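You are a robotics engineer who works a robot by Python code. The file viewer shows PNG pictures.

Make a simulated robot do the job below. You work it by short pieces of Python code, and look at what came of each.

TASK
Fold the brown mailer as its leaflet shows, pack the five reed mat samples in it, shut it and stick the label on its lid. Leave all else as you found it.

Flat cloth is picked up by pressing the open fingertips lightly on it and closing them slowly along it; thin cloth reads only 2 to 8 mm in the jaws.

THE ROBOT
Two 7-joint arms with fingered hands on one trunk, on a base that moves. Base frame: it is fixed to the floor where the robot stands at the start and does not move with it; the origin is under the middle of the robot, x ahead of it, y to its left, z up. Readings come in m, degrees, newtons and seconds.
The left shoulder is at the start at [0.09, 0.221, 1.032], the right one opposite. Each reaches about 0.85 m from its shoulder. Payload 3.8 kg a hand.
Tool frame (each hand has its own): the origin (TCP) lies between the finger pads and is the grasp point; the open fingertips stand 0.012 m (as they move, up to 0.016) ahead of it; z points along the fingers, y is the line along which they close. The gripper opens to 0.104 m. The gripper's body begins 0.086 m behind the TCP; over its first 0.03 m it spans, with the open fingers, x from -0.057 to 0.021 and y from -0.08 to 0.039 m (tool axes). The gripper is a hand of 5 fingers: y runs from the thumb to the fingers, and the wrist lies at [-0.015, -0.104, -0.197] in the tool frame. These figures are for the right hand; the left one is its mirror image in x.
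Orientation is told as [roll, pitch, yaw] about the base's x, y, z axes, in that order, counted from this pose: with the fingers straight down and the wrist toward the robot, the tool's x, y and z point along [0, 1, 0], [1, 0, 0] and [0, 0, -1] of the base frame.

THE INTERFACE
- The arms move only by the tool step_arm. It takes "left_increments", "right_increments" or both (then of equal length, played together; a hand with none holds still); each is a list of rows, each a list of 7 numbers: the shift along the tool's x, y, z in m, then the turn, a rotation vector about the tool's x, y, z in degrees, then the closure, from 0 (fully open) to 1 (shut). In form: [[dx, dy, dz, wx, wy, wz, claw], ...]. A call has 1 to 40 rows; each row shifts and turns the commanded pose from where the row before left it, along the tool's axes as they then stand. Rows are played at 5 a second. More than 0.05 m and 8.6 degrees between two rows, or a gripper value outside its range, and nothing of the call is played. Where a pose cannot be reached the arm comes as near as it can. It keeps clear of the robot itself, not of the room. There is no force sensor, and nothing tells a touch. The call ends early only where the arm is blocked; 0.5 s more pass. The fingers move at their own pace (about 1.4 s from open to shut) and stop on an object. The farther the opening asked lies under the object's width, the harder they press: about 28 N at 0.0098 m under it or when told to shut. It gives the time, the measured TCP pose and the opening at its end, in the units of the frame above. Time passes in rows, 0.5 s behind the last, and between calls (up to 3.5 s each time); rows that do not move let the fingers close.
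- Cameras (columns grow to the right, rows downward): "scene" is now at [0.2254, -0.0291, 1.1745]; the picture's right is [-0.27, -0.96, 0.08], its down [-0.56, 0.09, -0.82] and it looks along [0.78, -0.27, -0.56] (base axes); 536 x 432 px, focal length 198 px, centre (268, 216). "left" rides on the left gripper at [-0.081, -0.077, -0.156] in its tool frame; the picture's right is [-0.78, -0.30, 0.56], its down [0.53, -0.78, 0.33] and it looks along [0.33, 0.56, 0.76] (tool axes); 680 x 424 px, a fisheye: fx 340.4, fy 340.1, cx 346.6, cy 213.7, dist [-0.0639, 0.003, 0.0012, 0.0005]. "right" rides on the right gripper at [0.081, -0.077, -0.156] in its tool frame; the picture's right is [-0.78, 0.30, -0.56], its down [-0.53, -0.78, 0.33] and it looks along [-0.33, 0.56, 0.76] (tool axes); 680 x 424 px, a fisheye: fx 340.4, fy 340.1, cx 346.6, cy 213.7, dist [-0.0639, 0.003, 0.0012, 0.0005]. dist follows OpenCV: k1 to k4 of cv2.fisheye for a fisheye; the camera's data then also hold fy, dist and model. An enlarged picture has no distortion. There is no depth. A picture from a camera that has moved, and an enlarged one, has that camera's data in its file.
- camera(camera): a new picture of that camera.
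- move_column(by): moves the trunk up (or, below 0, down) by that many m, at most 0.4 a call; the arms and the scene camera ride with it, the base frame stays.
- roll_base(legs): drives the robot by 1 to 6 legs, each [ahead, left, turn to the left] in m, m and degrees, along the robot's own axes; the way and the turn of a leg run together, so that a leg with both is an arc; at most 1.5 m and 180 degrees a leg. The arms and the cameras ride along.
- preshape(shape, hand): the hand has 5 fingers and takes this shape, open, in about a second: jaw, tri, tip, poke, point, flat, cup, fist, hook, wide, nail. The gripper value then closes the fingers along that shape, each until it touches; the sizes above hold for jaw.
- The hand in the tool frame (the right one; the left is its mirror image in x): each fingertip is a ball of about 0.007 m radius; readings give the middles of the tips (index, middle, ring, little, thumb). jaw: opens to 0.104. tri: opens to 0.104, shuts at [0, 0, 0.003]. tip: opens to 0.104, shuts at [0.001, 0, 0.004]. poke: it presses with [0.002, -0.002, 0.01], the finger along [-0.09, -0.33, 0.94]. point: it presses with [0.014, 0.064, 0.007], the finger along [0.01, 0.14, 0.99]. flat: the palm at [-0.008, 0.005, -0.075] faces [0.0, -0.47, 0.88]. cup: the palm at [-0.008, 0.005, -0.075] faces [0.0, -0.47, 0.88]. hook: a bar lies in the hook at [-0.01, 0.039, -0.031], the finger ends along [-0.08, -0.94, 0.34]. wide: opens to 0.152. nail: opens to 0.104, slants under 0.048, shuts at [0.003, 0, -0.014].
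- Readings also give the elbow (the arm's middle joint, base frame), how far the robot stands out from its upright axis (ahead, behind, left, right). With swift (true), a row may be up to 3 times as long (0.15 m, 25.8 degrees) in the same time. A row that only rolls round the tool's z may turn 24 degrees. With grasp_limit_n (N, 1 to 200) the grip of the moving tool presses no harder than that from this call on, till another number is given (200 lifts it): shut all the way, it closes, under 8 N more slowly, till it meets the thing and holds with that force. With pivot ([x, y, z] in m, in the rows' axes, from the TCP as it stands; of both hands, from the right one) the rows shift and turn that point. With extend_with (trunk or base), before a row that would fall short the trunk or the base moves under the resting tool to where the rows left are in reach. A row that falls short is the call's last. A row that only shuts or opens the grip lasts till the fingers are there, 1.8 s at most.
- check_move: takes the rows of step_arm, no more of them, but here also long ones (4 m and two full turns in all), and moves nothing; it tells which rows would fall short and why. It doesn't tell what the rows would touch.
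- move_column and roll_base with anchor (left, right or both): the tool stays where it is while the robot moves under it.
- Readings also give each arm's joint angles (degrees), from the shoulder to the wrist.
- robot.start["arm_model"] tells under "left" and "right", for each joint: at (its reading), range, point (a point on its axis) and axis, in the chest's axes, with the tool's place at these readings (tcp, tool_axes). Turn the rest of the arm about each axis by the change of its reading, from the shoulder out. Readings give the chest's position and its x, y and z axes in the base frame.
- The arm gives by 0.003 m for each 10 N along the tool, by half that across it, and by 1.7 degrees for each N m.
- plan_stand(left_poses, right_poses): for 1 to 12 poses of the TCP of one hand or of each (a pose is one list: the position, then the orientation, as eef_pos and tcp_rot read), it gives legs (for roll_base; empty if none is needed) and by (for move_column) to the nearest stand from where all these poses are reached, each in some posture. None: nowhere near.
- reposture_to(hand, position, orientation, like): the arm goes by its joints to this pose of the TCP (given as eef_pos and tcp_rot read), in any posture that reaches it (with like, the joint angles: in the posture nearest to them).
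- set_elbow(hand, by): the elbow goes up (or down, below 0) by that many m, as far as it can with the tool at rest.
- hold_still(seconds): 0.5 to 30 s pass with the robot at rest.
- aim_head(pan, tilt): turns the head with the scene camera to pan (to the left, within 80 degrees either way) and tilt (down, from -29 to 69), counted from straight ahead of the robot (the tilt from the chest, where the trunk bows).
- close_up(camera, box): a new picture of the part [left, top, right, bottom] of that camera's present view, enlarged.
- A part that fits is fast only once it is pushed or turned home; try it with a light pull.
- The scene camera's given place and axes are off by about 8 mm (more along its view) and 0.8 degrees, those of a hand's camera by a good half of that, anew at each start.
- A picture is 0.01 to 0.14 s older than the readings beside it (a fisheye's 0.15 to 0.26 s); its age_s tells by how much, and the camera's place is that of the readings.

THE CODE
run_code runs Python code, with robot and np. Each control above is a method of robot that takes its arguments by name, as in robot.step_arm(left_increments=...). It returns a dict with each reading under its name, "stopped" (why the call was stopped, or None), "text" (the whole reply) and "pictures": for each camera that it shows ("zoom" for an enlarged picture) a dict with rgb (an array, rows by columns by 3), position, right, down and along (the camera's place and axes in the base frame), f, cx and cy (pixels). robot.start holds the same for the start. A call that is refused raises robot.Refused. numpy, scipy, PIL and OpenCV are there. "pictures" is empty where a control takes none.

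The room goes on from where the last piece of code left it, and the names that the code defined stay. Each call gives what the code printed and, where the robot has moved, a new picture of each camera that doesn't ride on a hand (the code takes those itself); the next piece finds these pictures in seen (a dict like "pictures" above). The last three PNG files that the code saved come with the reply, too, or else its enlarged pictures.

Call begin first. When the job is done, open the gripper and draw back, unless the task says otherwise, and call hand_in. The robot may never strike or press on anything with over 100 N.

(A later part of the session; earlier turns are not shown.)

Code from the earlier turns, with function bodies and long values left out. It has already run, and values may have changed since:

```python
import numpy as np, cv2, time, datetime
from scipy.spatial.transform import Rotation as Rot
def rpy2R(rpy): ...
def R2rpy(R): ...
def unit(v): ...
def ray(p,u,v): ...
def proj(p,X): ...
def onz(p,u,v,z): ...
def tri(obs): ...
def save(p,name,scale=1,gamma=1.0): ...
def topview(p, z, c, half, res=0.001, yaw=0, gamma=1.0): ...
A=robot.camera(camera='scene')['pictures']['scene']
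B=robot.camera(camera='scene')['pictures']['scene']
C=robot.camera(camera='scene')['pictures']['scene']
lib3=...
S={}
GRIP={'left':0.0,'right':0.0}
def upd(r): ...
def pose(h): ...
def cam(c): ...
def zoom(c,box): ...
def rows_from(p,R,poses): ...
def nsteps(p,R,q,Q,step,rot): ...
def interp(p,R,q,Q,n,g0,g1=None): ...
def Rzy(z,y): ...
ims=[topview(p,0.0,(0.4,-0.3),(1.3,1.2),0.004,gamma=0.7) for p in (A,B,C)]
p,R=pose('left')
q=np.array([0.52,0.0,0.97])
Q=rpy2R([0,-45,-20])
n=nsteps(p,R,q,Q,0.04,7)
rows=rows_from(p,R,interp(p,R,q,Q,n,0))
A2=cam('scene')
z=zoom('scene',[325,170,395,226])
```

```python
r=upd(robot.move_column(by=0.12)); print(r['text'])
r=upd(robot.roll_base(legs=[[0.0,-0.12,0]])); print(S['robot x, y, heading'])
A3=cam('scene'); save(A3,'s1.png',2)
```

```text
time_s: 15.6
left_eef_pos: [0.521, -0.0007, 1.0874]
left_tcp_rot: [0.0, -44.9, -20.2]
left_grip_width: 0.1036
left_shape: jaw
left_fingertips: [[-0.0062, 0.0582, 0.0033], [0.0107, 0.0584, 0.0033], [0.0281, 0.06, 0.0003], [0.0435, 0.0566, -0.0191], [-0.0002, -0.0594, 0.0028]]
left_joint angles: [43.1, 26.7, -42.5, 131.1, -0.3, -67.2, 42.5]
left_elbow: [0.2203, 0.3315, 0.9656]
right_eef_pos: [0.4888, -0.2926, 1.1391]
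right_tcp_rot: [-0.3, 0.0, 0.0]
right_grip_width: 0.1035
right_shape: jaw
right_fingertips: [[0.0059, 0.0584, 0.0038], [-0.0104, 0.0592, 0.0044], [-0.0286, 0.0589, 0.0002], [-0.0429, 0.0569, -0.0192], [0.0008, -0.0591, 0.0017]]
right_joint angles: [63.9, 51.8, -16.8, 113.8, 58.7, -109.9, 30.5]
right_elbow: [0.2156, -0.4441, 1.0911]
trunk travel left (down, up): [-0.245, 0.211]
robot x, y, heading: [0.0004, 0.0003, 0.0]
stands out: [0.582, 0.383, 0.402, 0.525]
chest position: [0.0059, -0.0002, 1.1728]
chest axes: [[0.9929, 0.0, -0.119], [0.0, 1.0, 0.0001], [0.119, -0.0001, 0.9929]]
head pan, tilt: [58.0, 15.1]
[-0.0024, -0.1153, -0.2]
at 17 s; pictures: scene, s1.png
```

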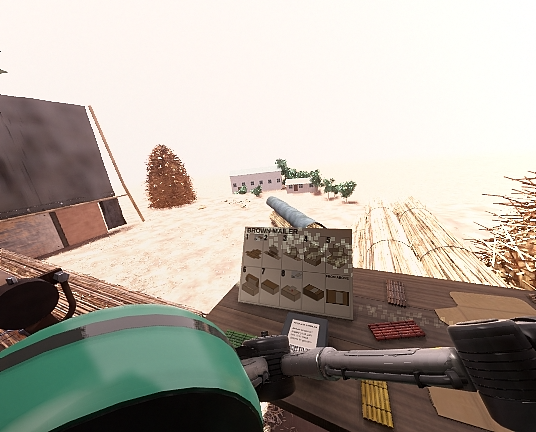

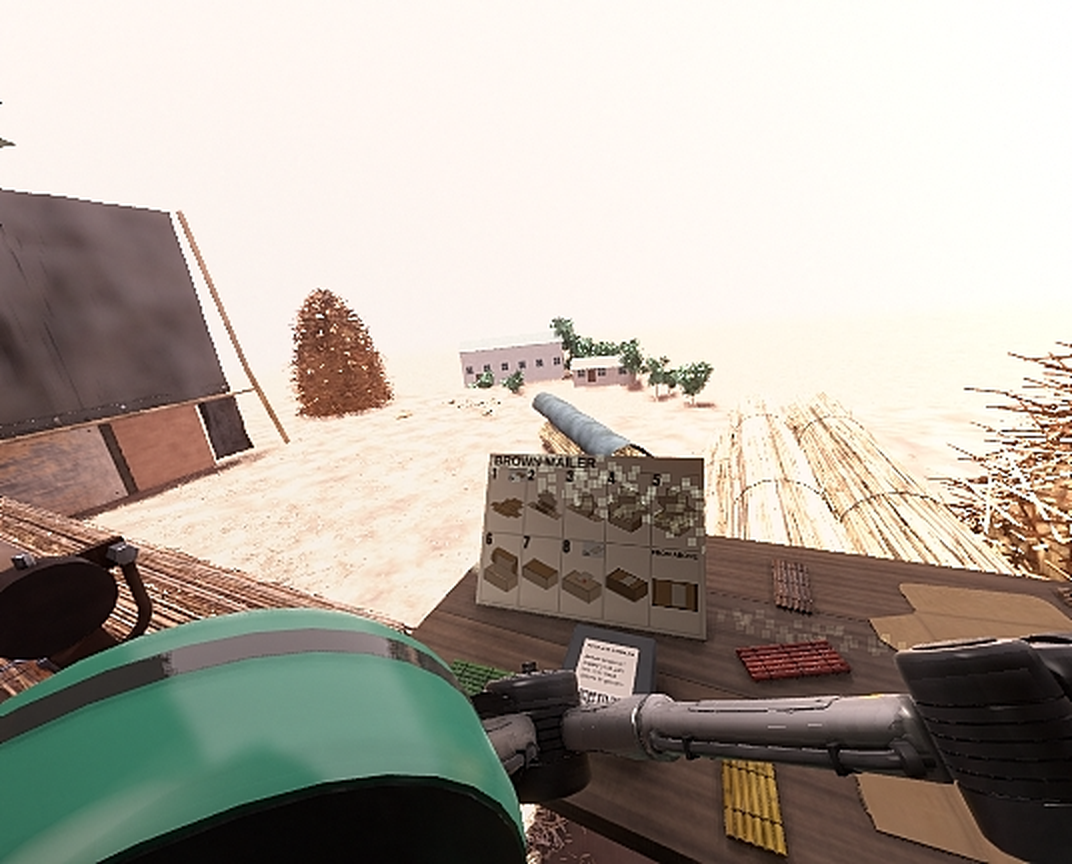

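```python
z=zoom('scene',[235,258,295,306]); save(z,'z1.png',2,0.7)
z=zoom('scene',[278,260,356,322]); save(z,'z2.png',2,0.7)
upd(robot.aim_head(pan=-55,tilt=40))
A4=cam('scene'); save(A4,'s1.png',2,0.7)
```

```text
at 20 s; pictures: scene, z1.png, z2.png, s1.png
```

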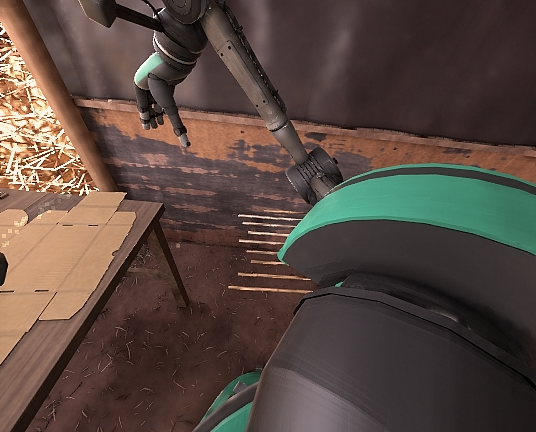

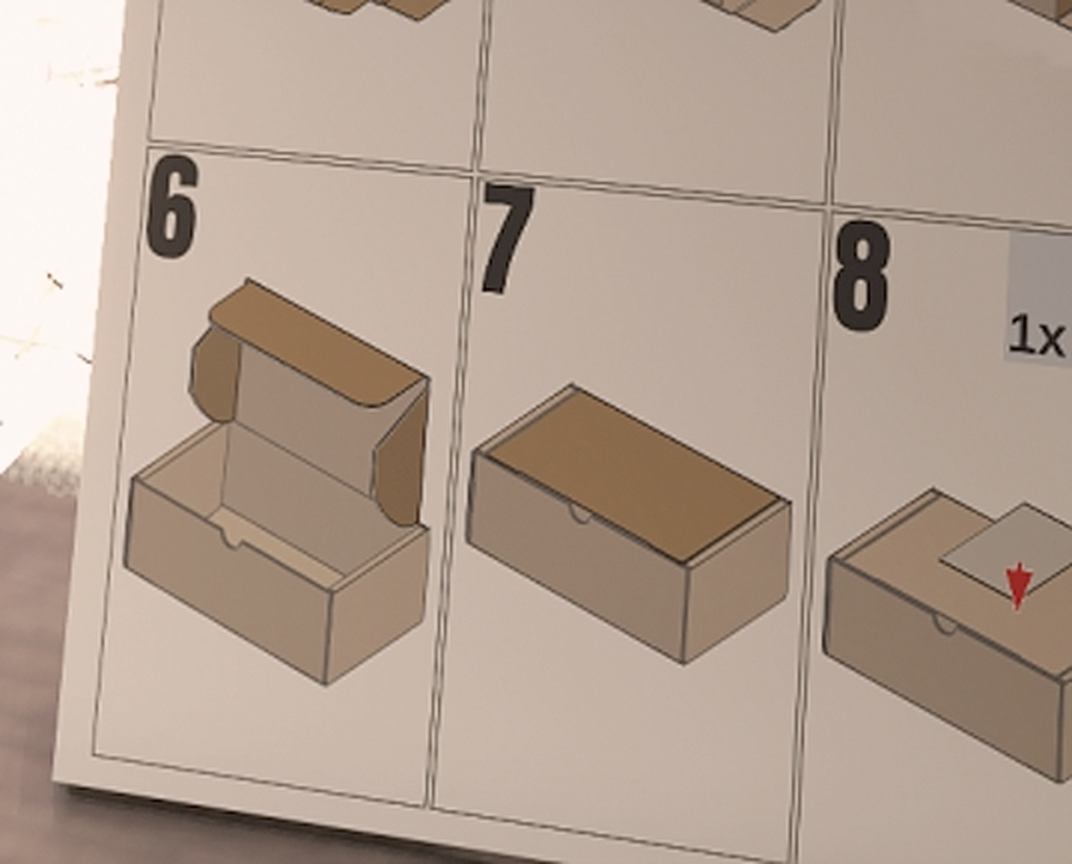

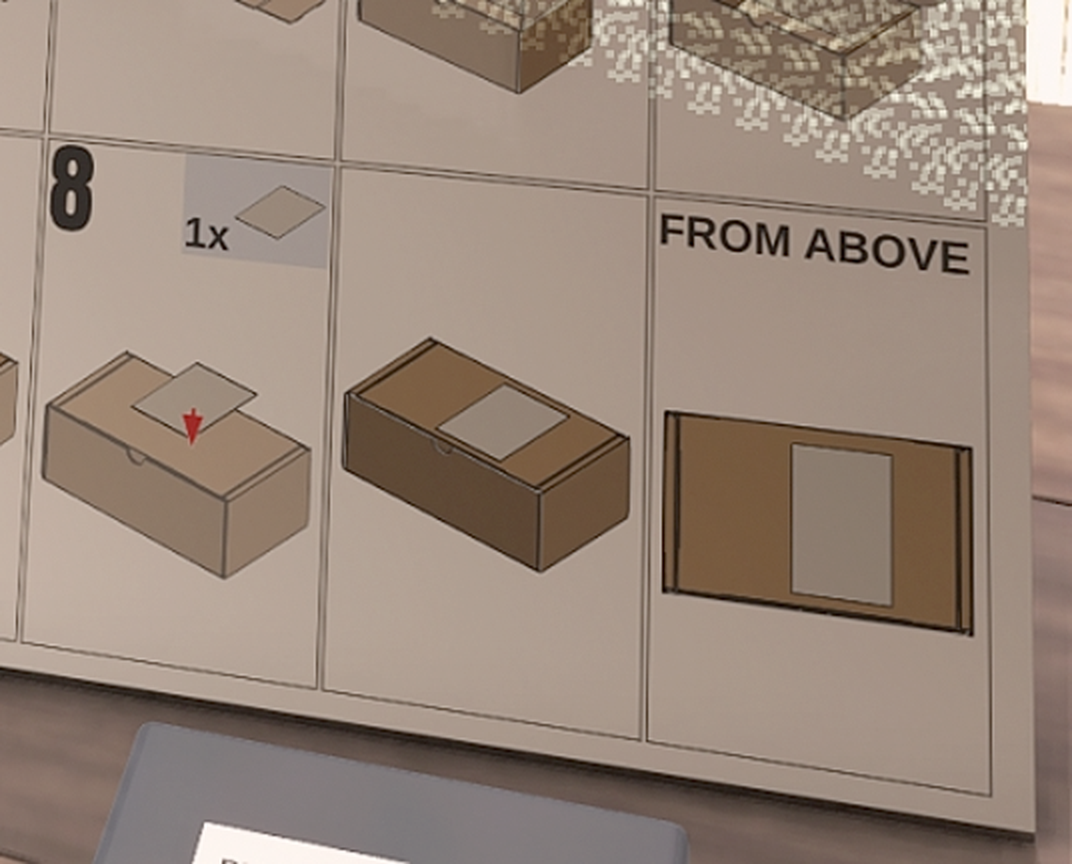

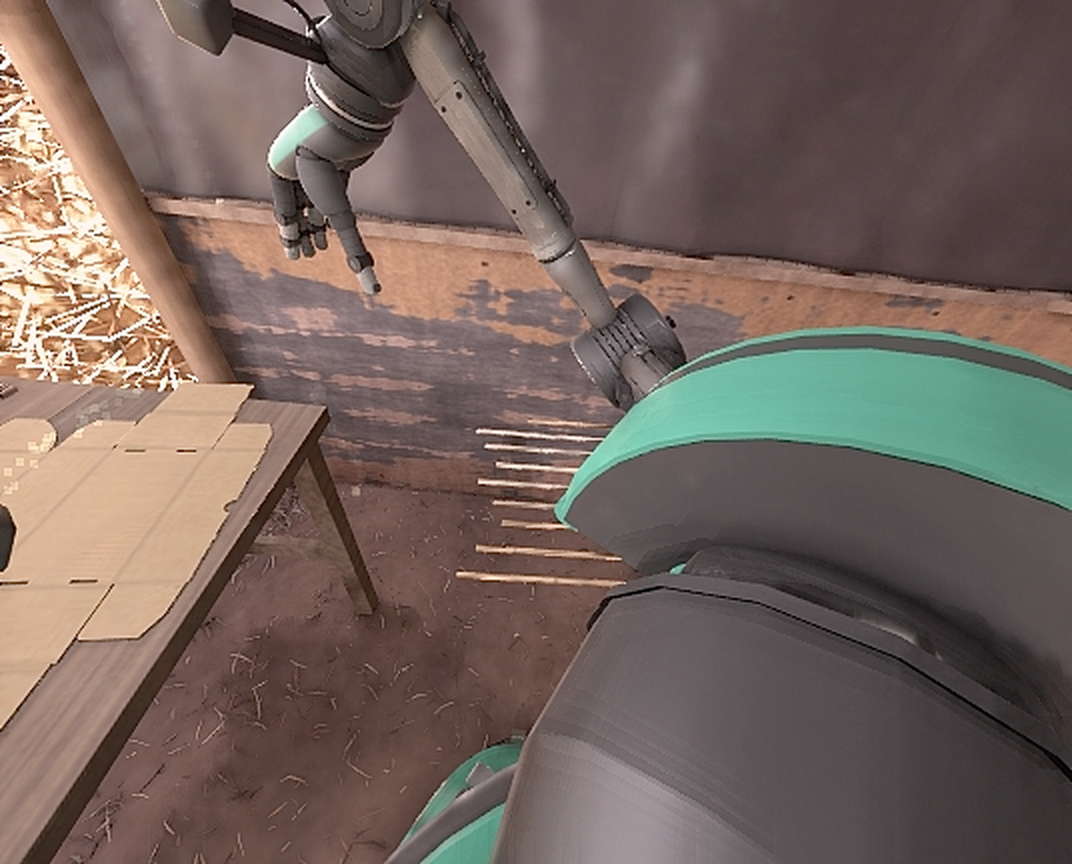

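```python
a=np.radians(33.6); F=np.array([np.cos(a),np.sin(a),0]); Lf=np.array([-np.sin(a),np.cos(a),0])
def uv(X): return np.array([X@F,X@Lf,X[2]])
X,e=tri([(B,380,183),(A,240,288.5),(A4,228.5,287)]); print(X,e,uv(X))
X,e=tri([(B,418,107),(A,243.5,219.5),(A4,238.5,215.5)]); print(X,e,uv(X))
print('rack foot',uv(onz(B,410,242,0)))
print('table foot',uv(onz(B,277,186,0)),uv(onz(A4,183,306,0)))
print('table corner',uv(onz(A4,163.5,203,0.79)),uv(onz(B,338.5,46,0.79)))
print('edge',uv(onz(A4,0,420,0.79)),uv(onz(B,0,350,0.79)))
print('robot',uv(np.array([*S['robot x, y, heading'][:2],0])))
print(S['stands out'])
```

```text
[ 0.3032 -0.3758  0.7517] [0.0071, 0.0041, 0.0037] [ 0.0446 -0.4808  0.7517]
[ 0.4844 -0.6249  0.7421] [0.0025, 0.002, 0.0016] [ 0.0576 -0.7886  0.7421]
rack foot [-0.4999 -0.9314  0.    ]
table foot [ 0.3706 -0.7082  0.    ] [ 0.3956 -0.7058  0.    ]
table corner [ 0.3336 -0.7711  0.79  ] [ 0.3307 -0.7518  0.79  ]
edge [ 0.3735 -0.2099  0.79  ] [0.3449 0.1308 0.79  ]
robot [-0.0656 -0.0944  0.    ]
[0.581, 0.383, 0.402, 0.525]
at 20 s; pictures: none, as the robot has not moved
```

```python
PR2=cam('right'); save(PR2,'r.png',1.5,0.7)
print(tri([(B,380,183),(A,240,288.5)]), onz(B,380,183,0), onz(A4,228.5,287,0), A4['position'],B['position'])
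upd(robot.roll_base(legs=[[0,0,-35]]))
upd(robot.aim_head(pan=-40,tilt=40))
A5=cam('scene'); save(A5,'s1.png',2,0.7)
```

```text
(array([ 0.297 , -0.3633,  0.7659]), [0.0052, 0.0052]) [ 0.5218 -1.0771  0.    ] [ 0.5858 -0.6302  0.    ] [ 0.1037 -0.1933  1.2995] [ 0.1838 -0.0268  1.1243]
at 23 s; pictures: scene, r.png, s1.png
```

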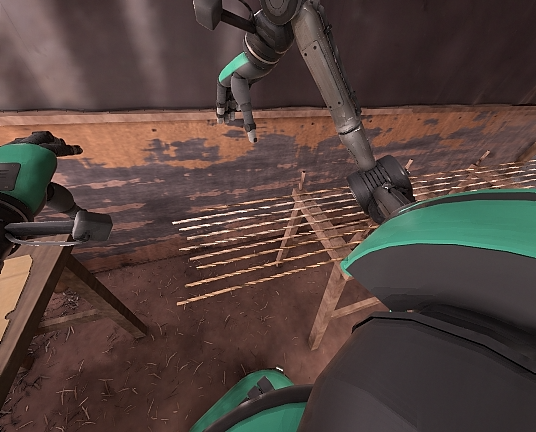

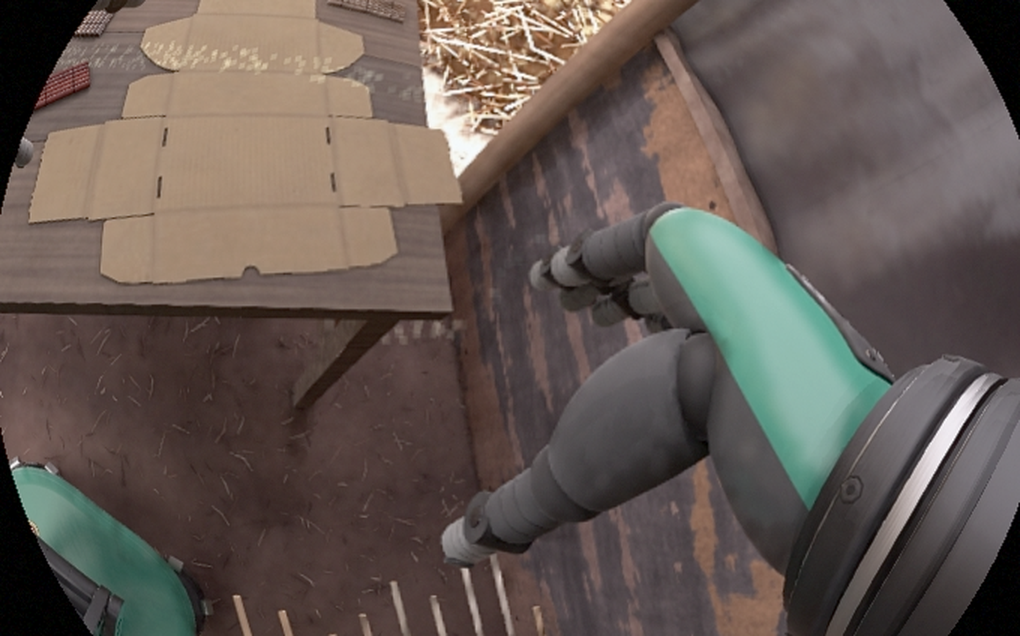

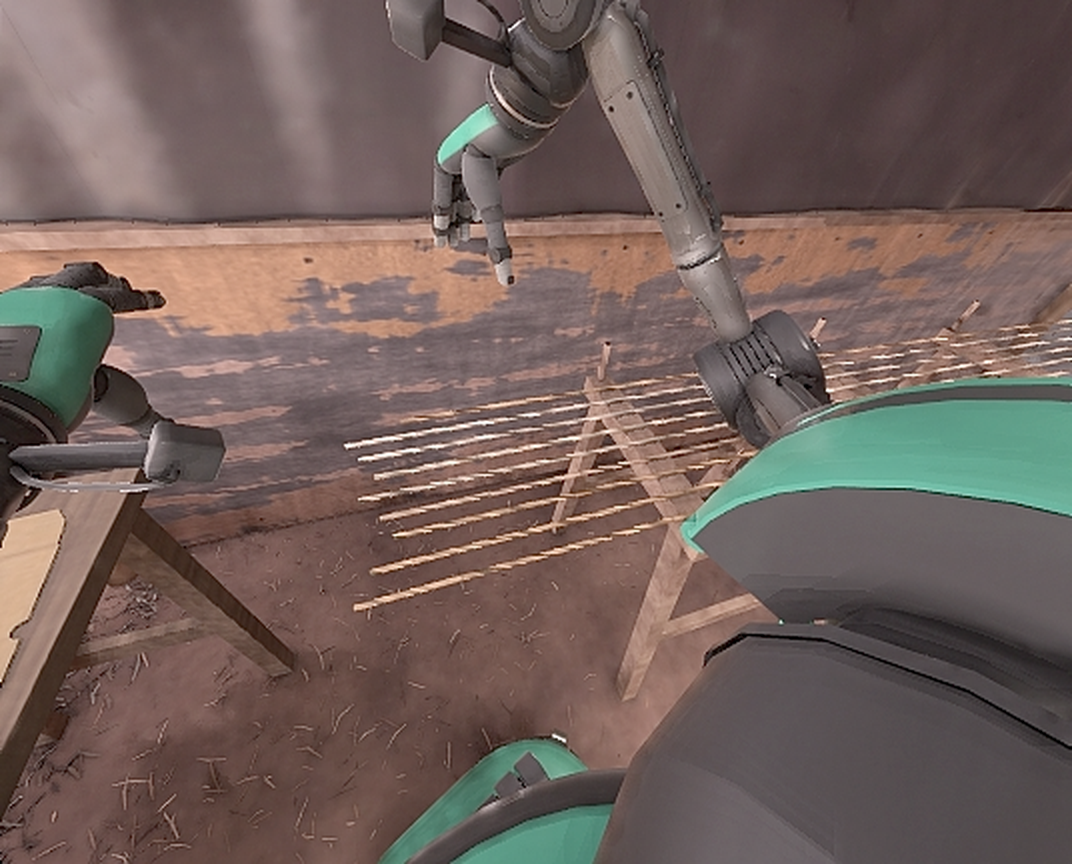

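```python
X,e=tri([(B,380,183),(A,240,288.5),(A4,228.5,287),(PR2,238/1.5,597/1.5),(A5,177.5,304)]); print(X,e,uv(X))
X,e=tri([(PR2,238/1.5,597/1.5),(A5,177.5,304)]); print(X,e,uv(X))
print('foot',uv(onz(A5,313,349,0)),uv(onz(A5,278,265,0)), 'tablefoot',uv(onz(A5,141,336,0)),uv(onz(PR2,200,272,0)))
print('wall',uv(onz(A5,100,272,0)),uv(onz(A5,180,256,0)),uv(onz(PR2,463/1.5,430/1.5,0)))
for p in (A5,A4,B): print(p['position'],p['along'])
print(S['robot x, y, heading'],S['chest position'])
print(uv(onz(A5,190,372+0,0.25)),uv(onz(A5,280,369,0.25)))
```

```text
[ 0.3123 -0.3861  0.7337] [0.0124, 0.0001, 0.0028, 0.0073, 0.0044] [ 0.0465 -0.4945  0.7337]
[ 0.3187 -0.3865  0.7253] [0.0015, 0.0015] [ 0.0515 -0.4983  0.7253]
foot [-0.4912 -0.3639  0.    ] [-0.4859 -0.9209  0.    ] tablefoot [ 0.4057 -0.7089 -0.    ] [ 0.3849 -0.7474  0.    ]
wall [ 0.6982 -1.197   0.    ] [ 0.1931 -1.1893 -0.    ] [ 0.2938 -1.2189 -0.    ]
[ 0.0656 -0.2355  1.2974] [ 0.1343 -0.6937 -0.7076]
[ 0.1037 -0.1933  1.2995] [ 0.3598 -0.6278 -0.6902]
[ 0.1838 -0.0268  1.1243] [ 0.2848 -0.1962 -0.9383]
[-0.0011, -0.1173, -34.6] [0.0035, -0.1199, 1.1731]
[ 0.1154 -0.4202  0.25  ] [-0.2415 -0.3165  0.25  ]
at 23 s; pictures: none, as the robot has not moved
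```

```python
upd(robot.roll_base(legs=[[0,0,68.2]]))
print(S['robot x, y, heading'],S['stands out'])
upd(robot.aim_head(pan=-12,tilt=38))
A6=cam('scene'); save(A6,'s1.png',2,0.8)
PR3=cam('right'); save(PR3,'r.png',1.5,0.8)
PL3=cam('left'); save(PL3,'l.png',1.5,0.8)
```

```text
[-0.0009, -0.1141, 33.7] [0.581, 0.364, 0.402, 0.524]
at 28 s; pictures: scene, s1.png, r.png, l.png
```

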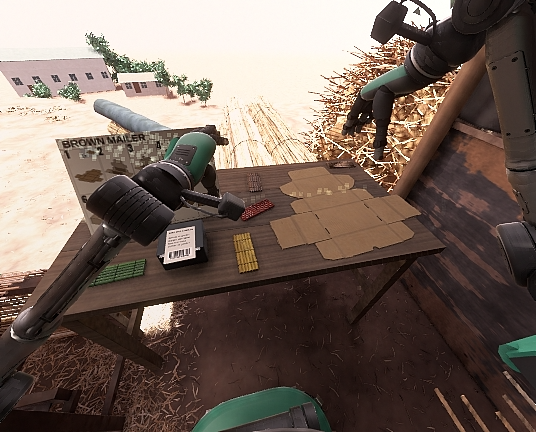

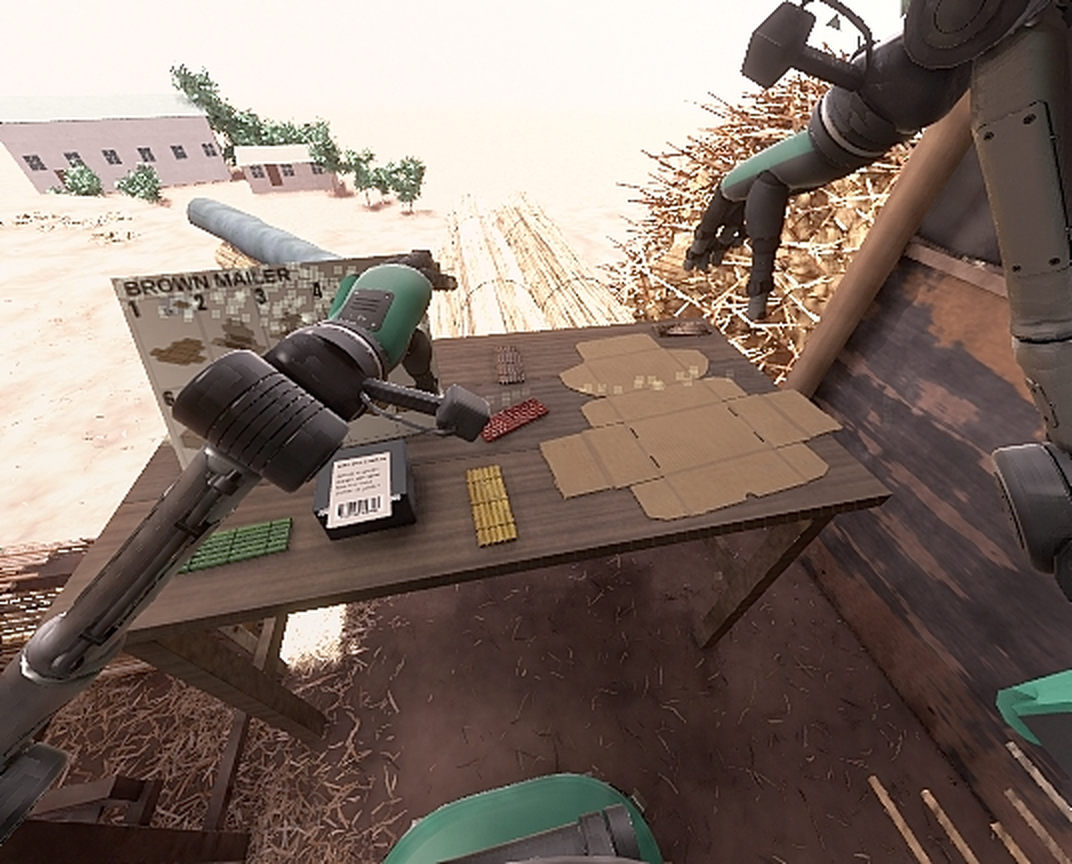

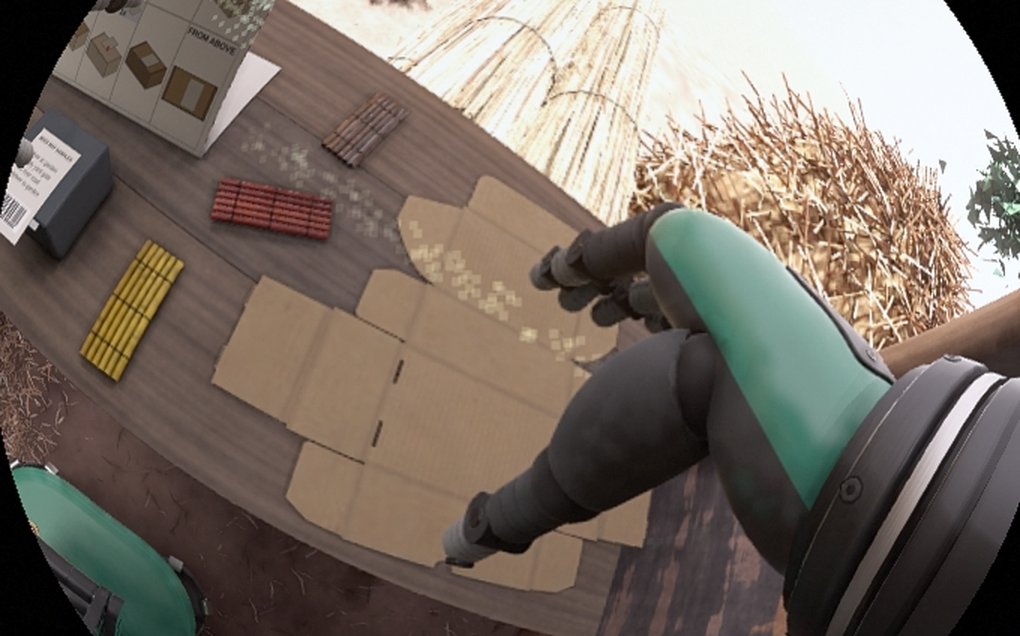

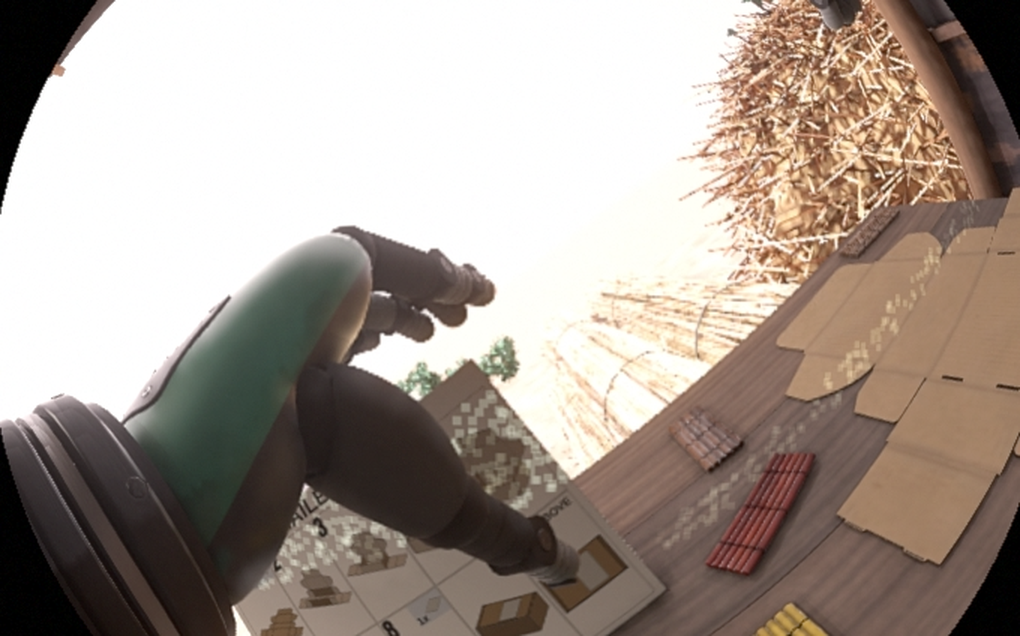

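```python
lib4=r'''
TA=33.6
TR=Rot.from_euler('z',TA,degrees=True).as_matrix()   # table->base
def toT(p):
    q=dict(p)
    for k in('position','right','down','along'): q[k]=TR.T@np.array(p[k],float)
    return q
def pose(h): return TR.T@np.array(S[h+'_eef_pos'],float),TR.T@rpy2R(S[h+'_tcp_rot'])
def elbow(h): return TR.T@np.array(S[h+'_elbow'])
def base():
    b=S['robot x, y, heading']; p=TR.T@np.array([b[0],b[1],0]); return np.array([p[0],p[1],b[2]-TA])
def tips(h):
    p,R=pose(h); return p+np.array(S[h+'_fingertips'])@R.T
CAL={}
def corr(p,c):
    p['raw']={k:p[k].copy() for k in('position','right','down','along')}; p['name']=c
    return p
def cam(c):
    p=corr(toT(robot.camera(camera=c)['pictures'][c]),c); p['S']=dict(S); return applycal(p)
def applycal(p,cal=None):
    cal=CAL.get(p['name']) if cal is None else cal
    if cal is None: return p
    r=p['raw']; M=np.stack([r['right'],r['down'],r['along']],1)
    q=dict(p); q['position']=r['position']+M@cal[:3]; M2=M@Rot.from_rotvec(cal[3:6]).as_matrix()
    q['right'],q['down'],q['along']=M2.T
    return q
CMD={}
def sync(h=None):
    for k in ([h] if h else ['left','right']): CMD[k]=pose(k)
def st(full=False):
    for h in('left','right'):
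        p,R=pose(h); s=f"{h}: p={p} rpy={np.round(R2rpy(R),1)} w={S[h+'_grip_width']} {S[h+'_shape']} elb={np.round(elbow(h),3)} q={S[h+'_joint angles']}"
        if h in CMD:
            e=p-CMD[h][0]; s+=f" err={np.round(e*1000,1)}mm {np.degrees(Rot.from_matrix(R.T@CMD[h][1]).magnitude()):.1f}deg"
        print(s)
        if full: print(tips(h))
    print('base',base(),'chest',TR.T@np.array(S['chest position']),'t',S['time_s'])
def play(L=None,Rr=None,check=True,**kw):
    """L,Rr: lists of (p,R,g) absolute poses, one per row"""
    seq={}
    if L: seq['left']=list(L)
    if Rr: seq['right']=list(Rr)
    n=max(len(v) for v in seq.values())
    for h in seq: seq[h]+= [seq[h][-1]]*(n-len(seq[h]))
    for i in range(0,n,40):
        args={h+'_increments':rows_from(*CMD[h],seq[h][i:i+40]) for h in seq}
        if check:
            t=robot.check_move(**args)['text']
            if not t.startswith('every row is in reach'):
                print('CHECK:',t)
                if check!='warn': raise RuntimeError('not reachable')
        r=upd(robot.step_arm(**args,**kw))
        for h in seq:
            e=seq[h][min(i+39,n-1)]; CMD[h]=(e[0],e[1]); GRIP[h]=e[2]
        if r.get('stopped'):
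            for h in seq: sync(h)
            print(r['text'][:300]); raise RuntimeError('stopped')
    return r
def path(h,wps,step=0.03,rot=7):
    p,R=CMD[h]; g=GRIP[h]; out=[]
    for w in wps:
        q=p if w[0] is None else np.array(w[0],float); Q=R if len(w)<2 or w[1] is None else w[1]
        g1=g if len(w)<3 or w[2] is None else w[2]
        n=nsteps(p,R,q,Q,step if len(w)<4 else w[3],rot)
        out+=interp(p,R,q,Q,n,g,g1); p,R,g=q,Q,g1
    return out
def go(h,q=None,Q=None,g=None,step=0.03,rot=7,**kw):
    s=path(h,[(q,Q,g)],step,rot)
    return play(s,None,**kw) if h=='left' else play(None,s,**kw)
def run(h,s,**kw): return play(s,None,**kw) if h=='left' else play(None,s,**kw)
def go2(l,r,step=0.03,rot=7,**kw):
    n=1;T={}
    for h,w in(('left',l),('right',r)):
        p,R=CMD[h]; q=p if w[0] is None else np.array(w[0],float); Q=R if len(w)<2 or w[1] is None else w[1]
        g1=GRIP[h] if len(w)<3 or w[2] is None else w[2]
        T[h]=(q,Q,g1); n=max(n,nsteps(p,R,q,Q,step,rot))
    return play(*[interp(*CMD[h],T[h][0],T[h][1],n,GRIP[h],T[h][2]) for h in('left','right')],**kw)
def rollto(x,y,hd,**kw):
    b=base(); a=np.radians(b[2]); d=np.array([x-b[0],y-b[1]])
    leg=[d[0]*np.cos(a)+d[1]*np.sin(a),-d[0]*np.sin(a)+d[1]*np.cos(a),0]
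    legs=[]
    if np.linalg.norm(d)>0.004: legs.append([float(v) for v in leg])
    if abs(hd-b[2])>0.5: legs.append([0,0,float(hd-b[2])])
    r=upd(robot.roll_base(legs=legs,**kw)); sync(); return r
def zoom(c,box):
    z=toT(robot.close_up(camera=c,box=[int(round(b)) for b in box])['pictures']['zoom']); return z
'''
open('lib.py','a').write(lib4); exec(lib4)
sync(); st()
rollto(0.03,-0.11,0); st()
go2(([0.42,0.05,1.05],rpy2R([0,-15,-15])),([0.45,-0.40,1.05],rpy2R([0,-15,15]))); st()
```

```text
left: p=[ 0.4563 -0.0987  1.0889] rpy=[  0.2 -44.9 -20.3] w=0.1036 jaw elb=[0.157 0.237 0.965] q=[43.3, 26.7, -42.5, 131.2, -0.3, -67.4, 42.5] err=[0. 0. 0.]mm 0.0deg
right: p=[ 0.4245 -0.3911  1.1412] rpy=[ 0.1  0.  -0.1] w=0.1035 jaw elb=[ 0.153 -0.543  1.089] q=[64.0, 51.7, -16.6, 113.5, 59.0, -110.0, 30.5] err=[0. 0. 0.]mm 0.0deg
base [-0.0639 -0.0945  0.    ] chest [-0.0604 -0.0984  1.1722] t 27.5
left: p=[ 0.5527 -0.1122  1.0886] rpy=[  0.2 -44.9 -20.1] w=0.1036 jaw elb=[0.255 0.223 0.961] q=[43.3, 26.7, -42.5, 131.2, -0.3, -67.4, 42.5] err=[0. 0. 0.]mm 0.0deg
right: p=[ 0.5217 -0.4049  1.1397] rpy=[0.1 0.  0.1] w=0.1035 jaw elb=[ 0.248 -0.558  1.086] q=[64.0, 51.7, -16.6, 113.5, 58.9, -110.0, 30.5] err=[0. 0. 0.]mm 0.0deg
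base [ 0.0334 -0.1137 -0.2   ] chest [ 0.0376 -0.1134  1.172 ] t 29.4
CHECK: left hand would fall short: row 4, 5, 6, 7, 8 (row 4: joint 4 at its end (1 is at the shoulder); short by 0.01 m and 1.0 degrees; the last pose is in reach with the trunk moved by -0.15 m; with extend_with the robot looks for a place from which the rows are in reach)
left fingertips at the last pose, as now bent (base frame): [[0.377, 0.286, 1.063], [0.373, 0.302, 1.062], [0.367, 0.318, 1.066], [0.355, 0.33, 1.084], [0.268, 0.255, 1.033]]
right fingertips at the last pose, as now bent (base frame): [[0.628, -0.038, 1.064], [0.642, -0.048, 1.063], [0.654, -0.06, 1.067], [0.661, -0.075, 1.085], [0.558, -0.127, 1.035]]
Traceback (most recent call last):
  File "code15", line 92, in <module>
    go2(([0.42,0.05,1.05],rpy2R([0,-15,-15])),([0.45,-0.40,1.05],rpy2R([0,-15,15]))); st()
    ~~~^^^^^^^^^^^^^^^^^^^^^^^^^^^^^^^^^^^^^^^^^^^^^^^^^^^^^^^^^^^^^^^^^^^^^^^^^^^^^
RuntimeError: not reachable
at 29 s; pictures: scene
```

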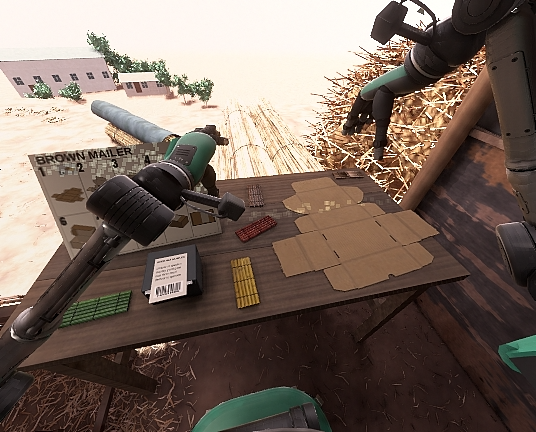

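```python
VIEWS=[]
def snap(cs=('left','right')):
    for c in cs: VIEWS.append(cam(c))
seq=[(([0.50,-0.02,1.03],[0,-15,-15]),([0.50,-0.42,1.03],[0,-10,15])),
     (([0.47,-0.12,0.97],[0,0,-30]),([0.52,-0.52,0.98],[0,0,0])),
     (([0.55,-0.10,0.98],[0,-5,0]),([0.60,-0.50,1.02],[0,-10,-20])),
     (([0.52,-0.22,1.02],[10,0,-50]),([0.45,-0.55,0.96],[0,10,-20])),
     (([0.45,-0.10,0.95],[-20,0,-40]),([0.50,-0.45,0.95],[20,0,40])),
     (([0.45,0.0,1.0],[0,10,10]),([0.55,-0.35,0.98],[0,0,20])),
     (([0.42,0.10,1.0],[0,10,20]),([0.62,-0.40,0.96],[-15,-10,0])),
]
for l,r in seq:
    try:
        go2((l[0],rpy2R(l[1])),(r[0],rpy2R(r[1])))
    except RuntimeError as e:
        print(e); continue
    upd(robot.hold_still(seconds=0.5)); st(); snap()
print(len(VIEWS))
def grid(ps,nc,name,scale=1,gamma=0.8):
    ims=[np.asarray(p['rgb'] if isinstance(p,dict) else p) for p in ps]
    H=max(i.shape[0] for i in ims);W=max(i.shape[1] for i in ims)
    ims=[np.pad(i,((0,H-i.shape[0]),(0,W-i.shape[1]),(0,0))) for i in ims]
    while len(ims)%nc: ims.append(np.zeros_like(ims[0]))
    save(np.vstack([np.hstack(ims[i:i+nc]) for i in range(0,len(ims),nc)]),name,scale,gamma)
grid(VIEWS[0::2],3,'l.png'); grid(VIEWS[1::2],3,'r.png')
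```

```text
left: p=[ 0.4987 -0.0188  1.031 ] rpy=[ -0.1 -15.  -15.1] w=0.1036 jaw elb=[0.245 0.266 0.982] q=[43.5, 34.6, -31.1, 135.4, 28.9, -94.0, 37.8] err=[-1.3  1.2  1. ]mm 0.2deg
right: p=[ 0.4992 -0.4183  1.0291] rpy=[  0.1 -10.1  15.2] w=0.1037 jaw elb=[ 0.117 -0.593  1.035] q=[11.9, 60.8, 14.3, 128.1, 64.0, -76.8, 14.4] err=[-0.8  1.7 -0.9]mm 0.3deg
base [ 0.0331 -0.1136 -0.2   ] chest [ 0.0347 -0.1113  1.1728] t 31.4
left: p=[ 0.4683 -0.1208  0.9704] rpy=[  0.1  -0.1 -30.1] w=0.1036 jaw elb=[0.28  0.188 0.978] q=[49.6, 20.6, -45.1, 122.8, 33.5, -98.4, 32.3] err=[-1.7 -0.8  0.4]mm 0.2deg
right: p=[ 0.5189 -0.5209  0.9812] rpy=[ 0.1 -0.2 -0. ] w=0.1037 jaw elb=[ 0.118 -0.601  1.054] q=[13.1, 64.1, 10.8, 112.3, 60.6, -79.1, 15.9] err=[-1.1 -0.9  1.2]mm 0.2deg
base [ 0.0331 -0.1136 -0.2   ] chest [ 0.0347 -0.1112  1.1728] t 33.5
left: p=[ 0.5466 -0.0999  0.9799] rpy=[-0.1 -5.2 -0.1] w=0.1036 jaw elb=[0.298 0.164 0.991] q=[54.4, 14.7, -47.0, 111.1, 14.5, -103.3, 50.5] err=[-3.4  0.1 -0.1]mm 0.2deg
right: p=[ 0.5995 -0.5007  1.0218] rpy=[ -0.3  -9.9 -20. ] w=0.1037 jaw elb=[ 0.198 -0.569  1.038] q=[40.8, 55.7, -13.8, 107.8, 35.6, -85.0, 38.7] err=[-0.5 -0.7  1.8]mm 0.3deg
base [ 0.0331 -0.1136 -0.2   ] chest [ 0.0348 -0.1113  1.1728] t 35.5
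left: p=[ 0.5177 -0.2194  1.02  ] rpy=[ 10.   -0.3 -50.1] w=0.1036 jaw elb=[0.347 0.125 1.058] q=[71.7, 7.7, -56.5, 99.3, 43.0, -89.8, 17.3] err=[-2.3  0.6  0. ]mm 0.3deg
right: p=[ 0.4482 -0.5517  0.9594] rpy=[  0.1   9.9 -20.2] w=0.1037 jaw elb=[ 0.083 -0.594  1.037] q=[-2.1, 61.4, 25.9, 118.9, 55.2, -93.4, 31.8] err=[-1.8 -1.7 -0.6]mm 0.3deg
base [ 0.0331 -0.1136 -0.2   ] chest [ 0.0357 -0.1128  1.1716] t 38.2
left: p=[ 0.4487 -0.1024  0.9522] rpy=[-20.   -0.  -39.9] w=0.1036 jaw elb=[0.242 0.256 0.974] q=[42.7, 33.6, -37.1, 121.2, 61.4, -80.1, 24.6] err=[-1.3 -2.4  2.2]mm 0.1deg
right: p=[ 0.4986 -0.4509  0.9515] rpy=[20.2 -0.1 40. ] w=0.1037 jaw elb=[ 0.162 -0.571  1.018] q=[26.7, 54.3, 1.2, 93.8, 91.0, -90.3, -22.9] err=[-1.4 -0.9  1.5]mm 0.2deg
base [ 0.0331 -0.1136 -0.2   ] chest [ 0.0353 -0.1125  1.1731] t 40.9
left: p=[ 0.4469 -0.0009  1.0009] rpy=[ 0.2  9.6 10.1] w=0.1036 jaw elb=[0.286 0.281 1.059] q=[65.0, 39.8, -49.5, 129.0, 51.0, -114.7, 74.2] err=[-3.1 -0.9  0.9]mm 0.5deg
right: p=[ 0.5487 -0.351   0.9816] rpy=[ 0.  -0.1 20.1] w=0.1037 jaw elb=[ 0.207 -0.549  1.018] q=[40.3, 49.3, -18.3, 114.8, 55.4, -85.5, 13.7] err=[-1.3 -1.   1.6]mm 0.1deg
base [ 0.0331 -0.1136 -0.2   ] chest [ 0.0357 -0.1127  1.1721] t 43.4
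left: p=[0.4197 0.0995 0.9998] rpy=[-0.3  9.7 19.9] w=0.1036 jaw elb=[0.2   0.368 1.116] q=[65.9, 66.9, -48.6, 138.4, 63.4, -103.6, 79.7] err=[-0.3 -0.5 -0.2]mm 0.4deg
right: p=[ 0.6183 -0.4007  0.9621] rpy=[-15.  -10.1  -0.1] w=0.1037 jaw elb=[ 0.225 -0.53   1.012] q=[43.5, 45.2, -29.1, 109.3, 22.0, -82.4, 28.1] err=[-1.7 -0.7  2.1]mm 0.1deg
base [ 0.0331 -0.1136 -0.2   ] chest [ 0.0363 -0.1123  1.1735] t 45.1
14
at 45 s; pictures: scene
```

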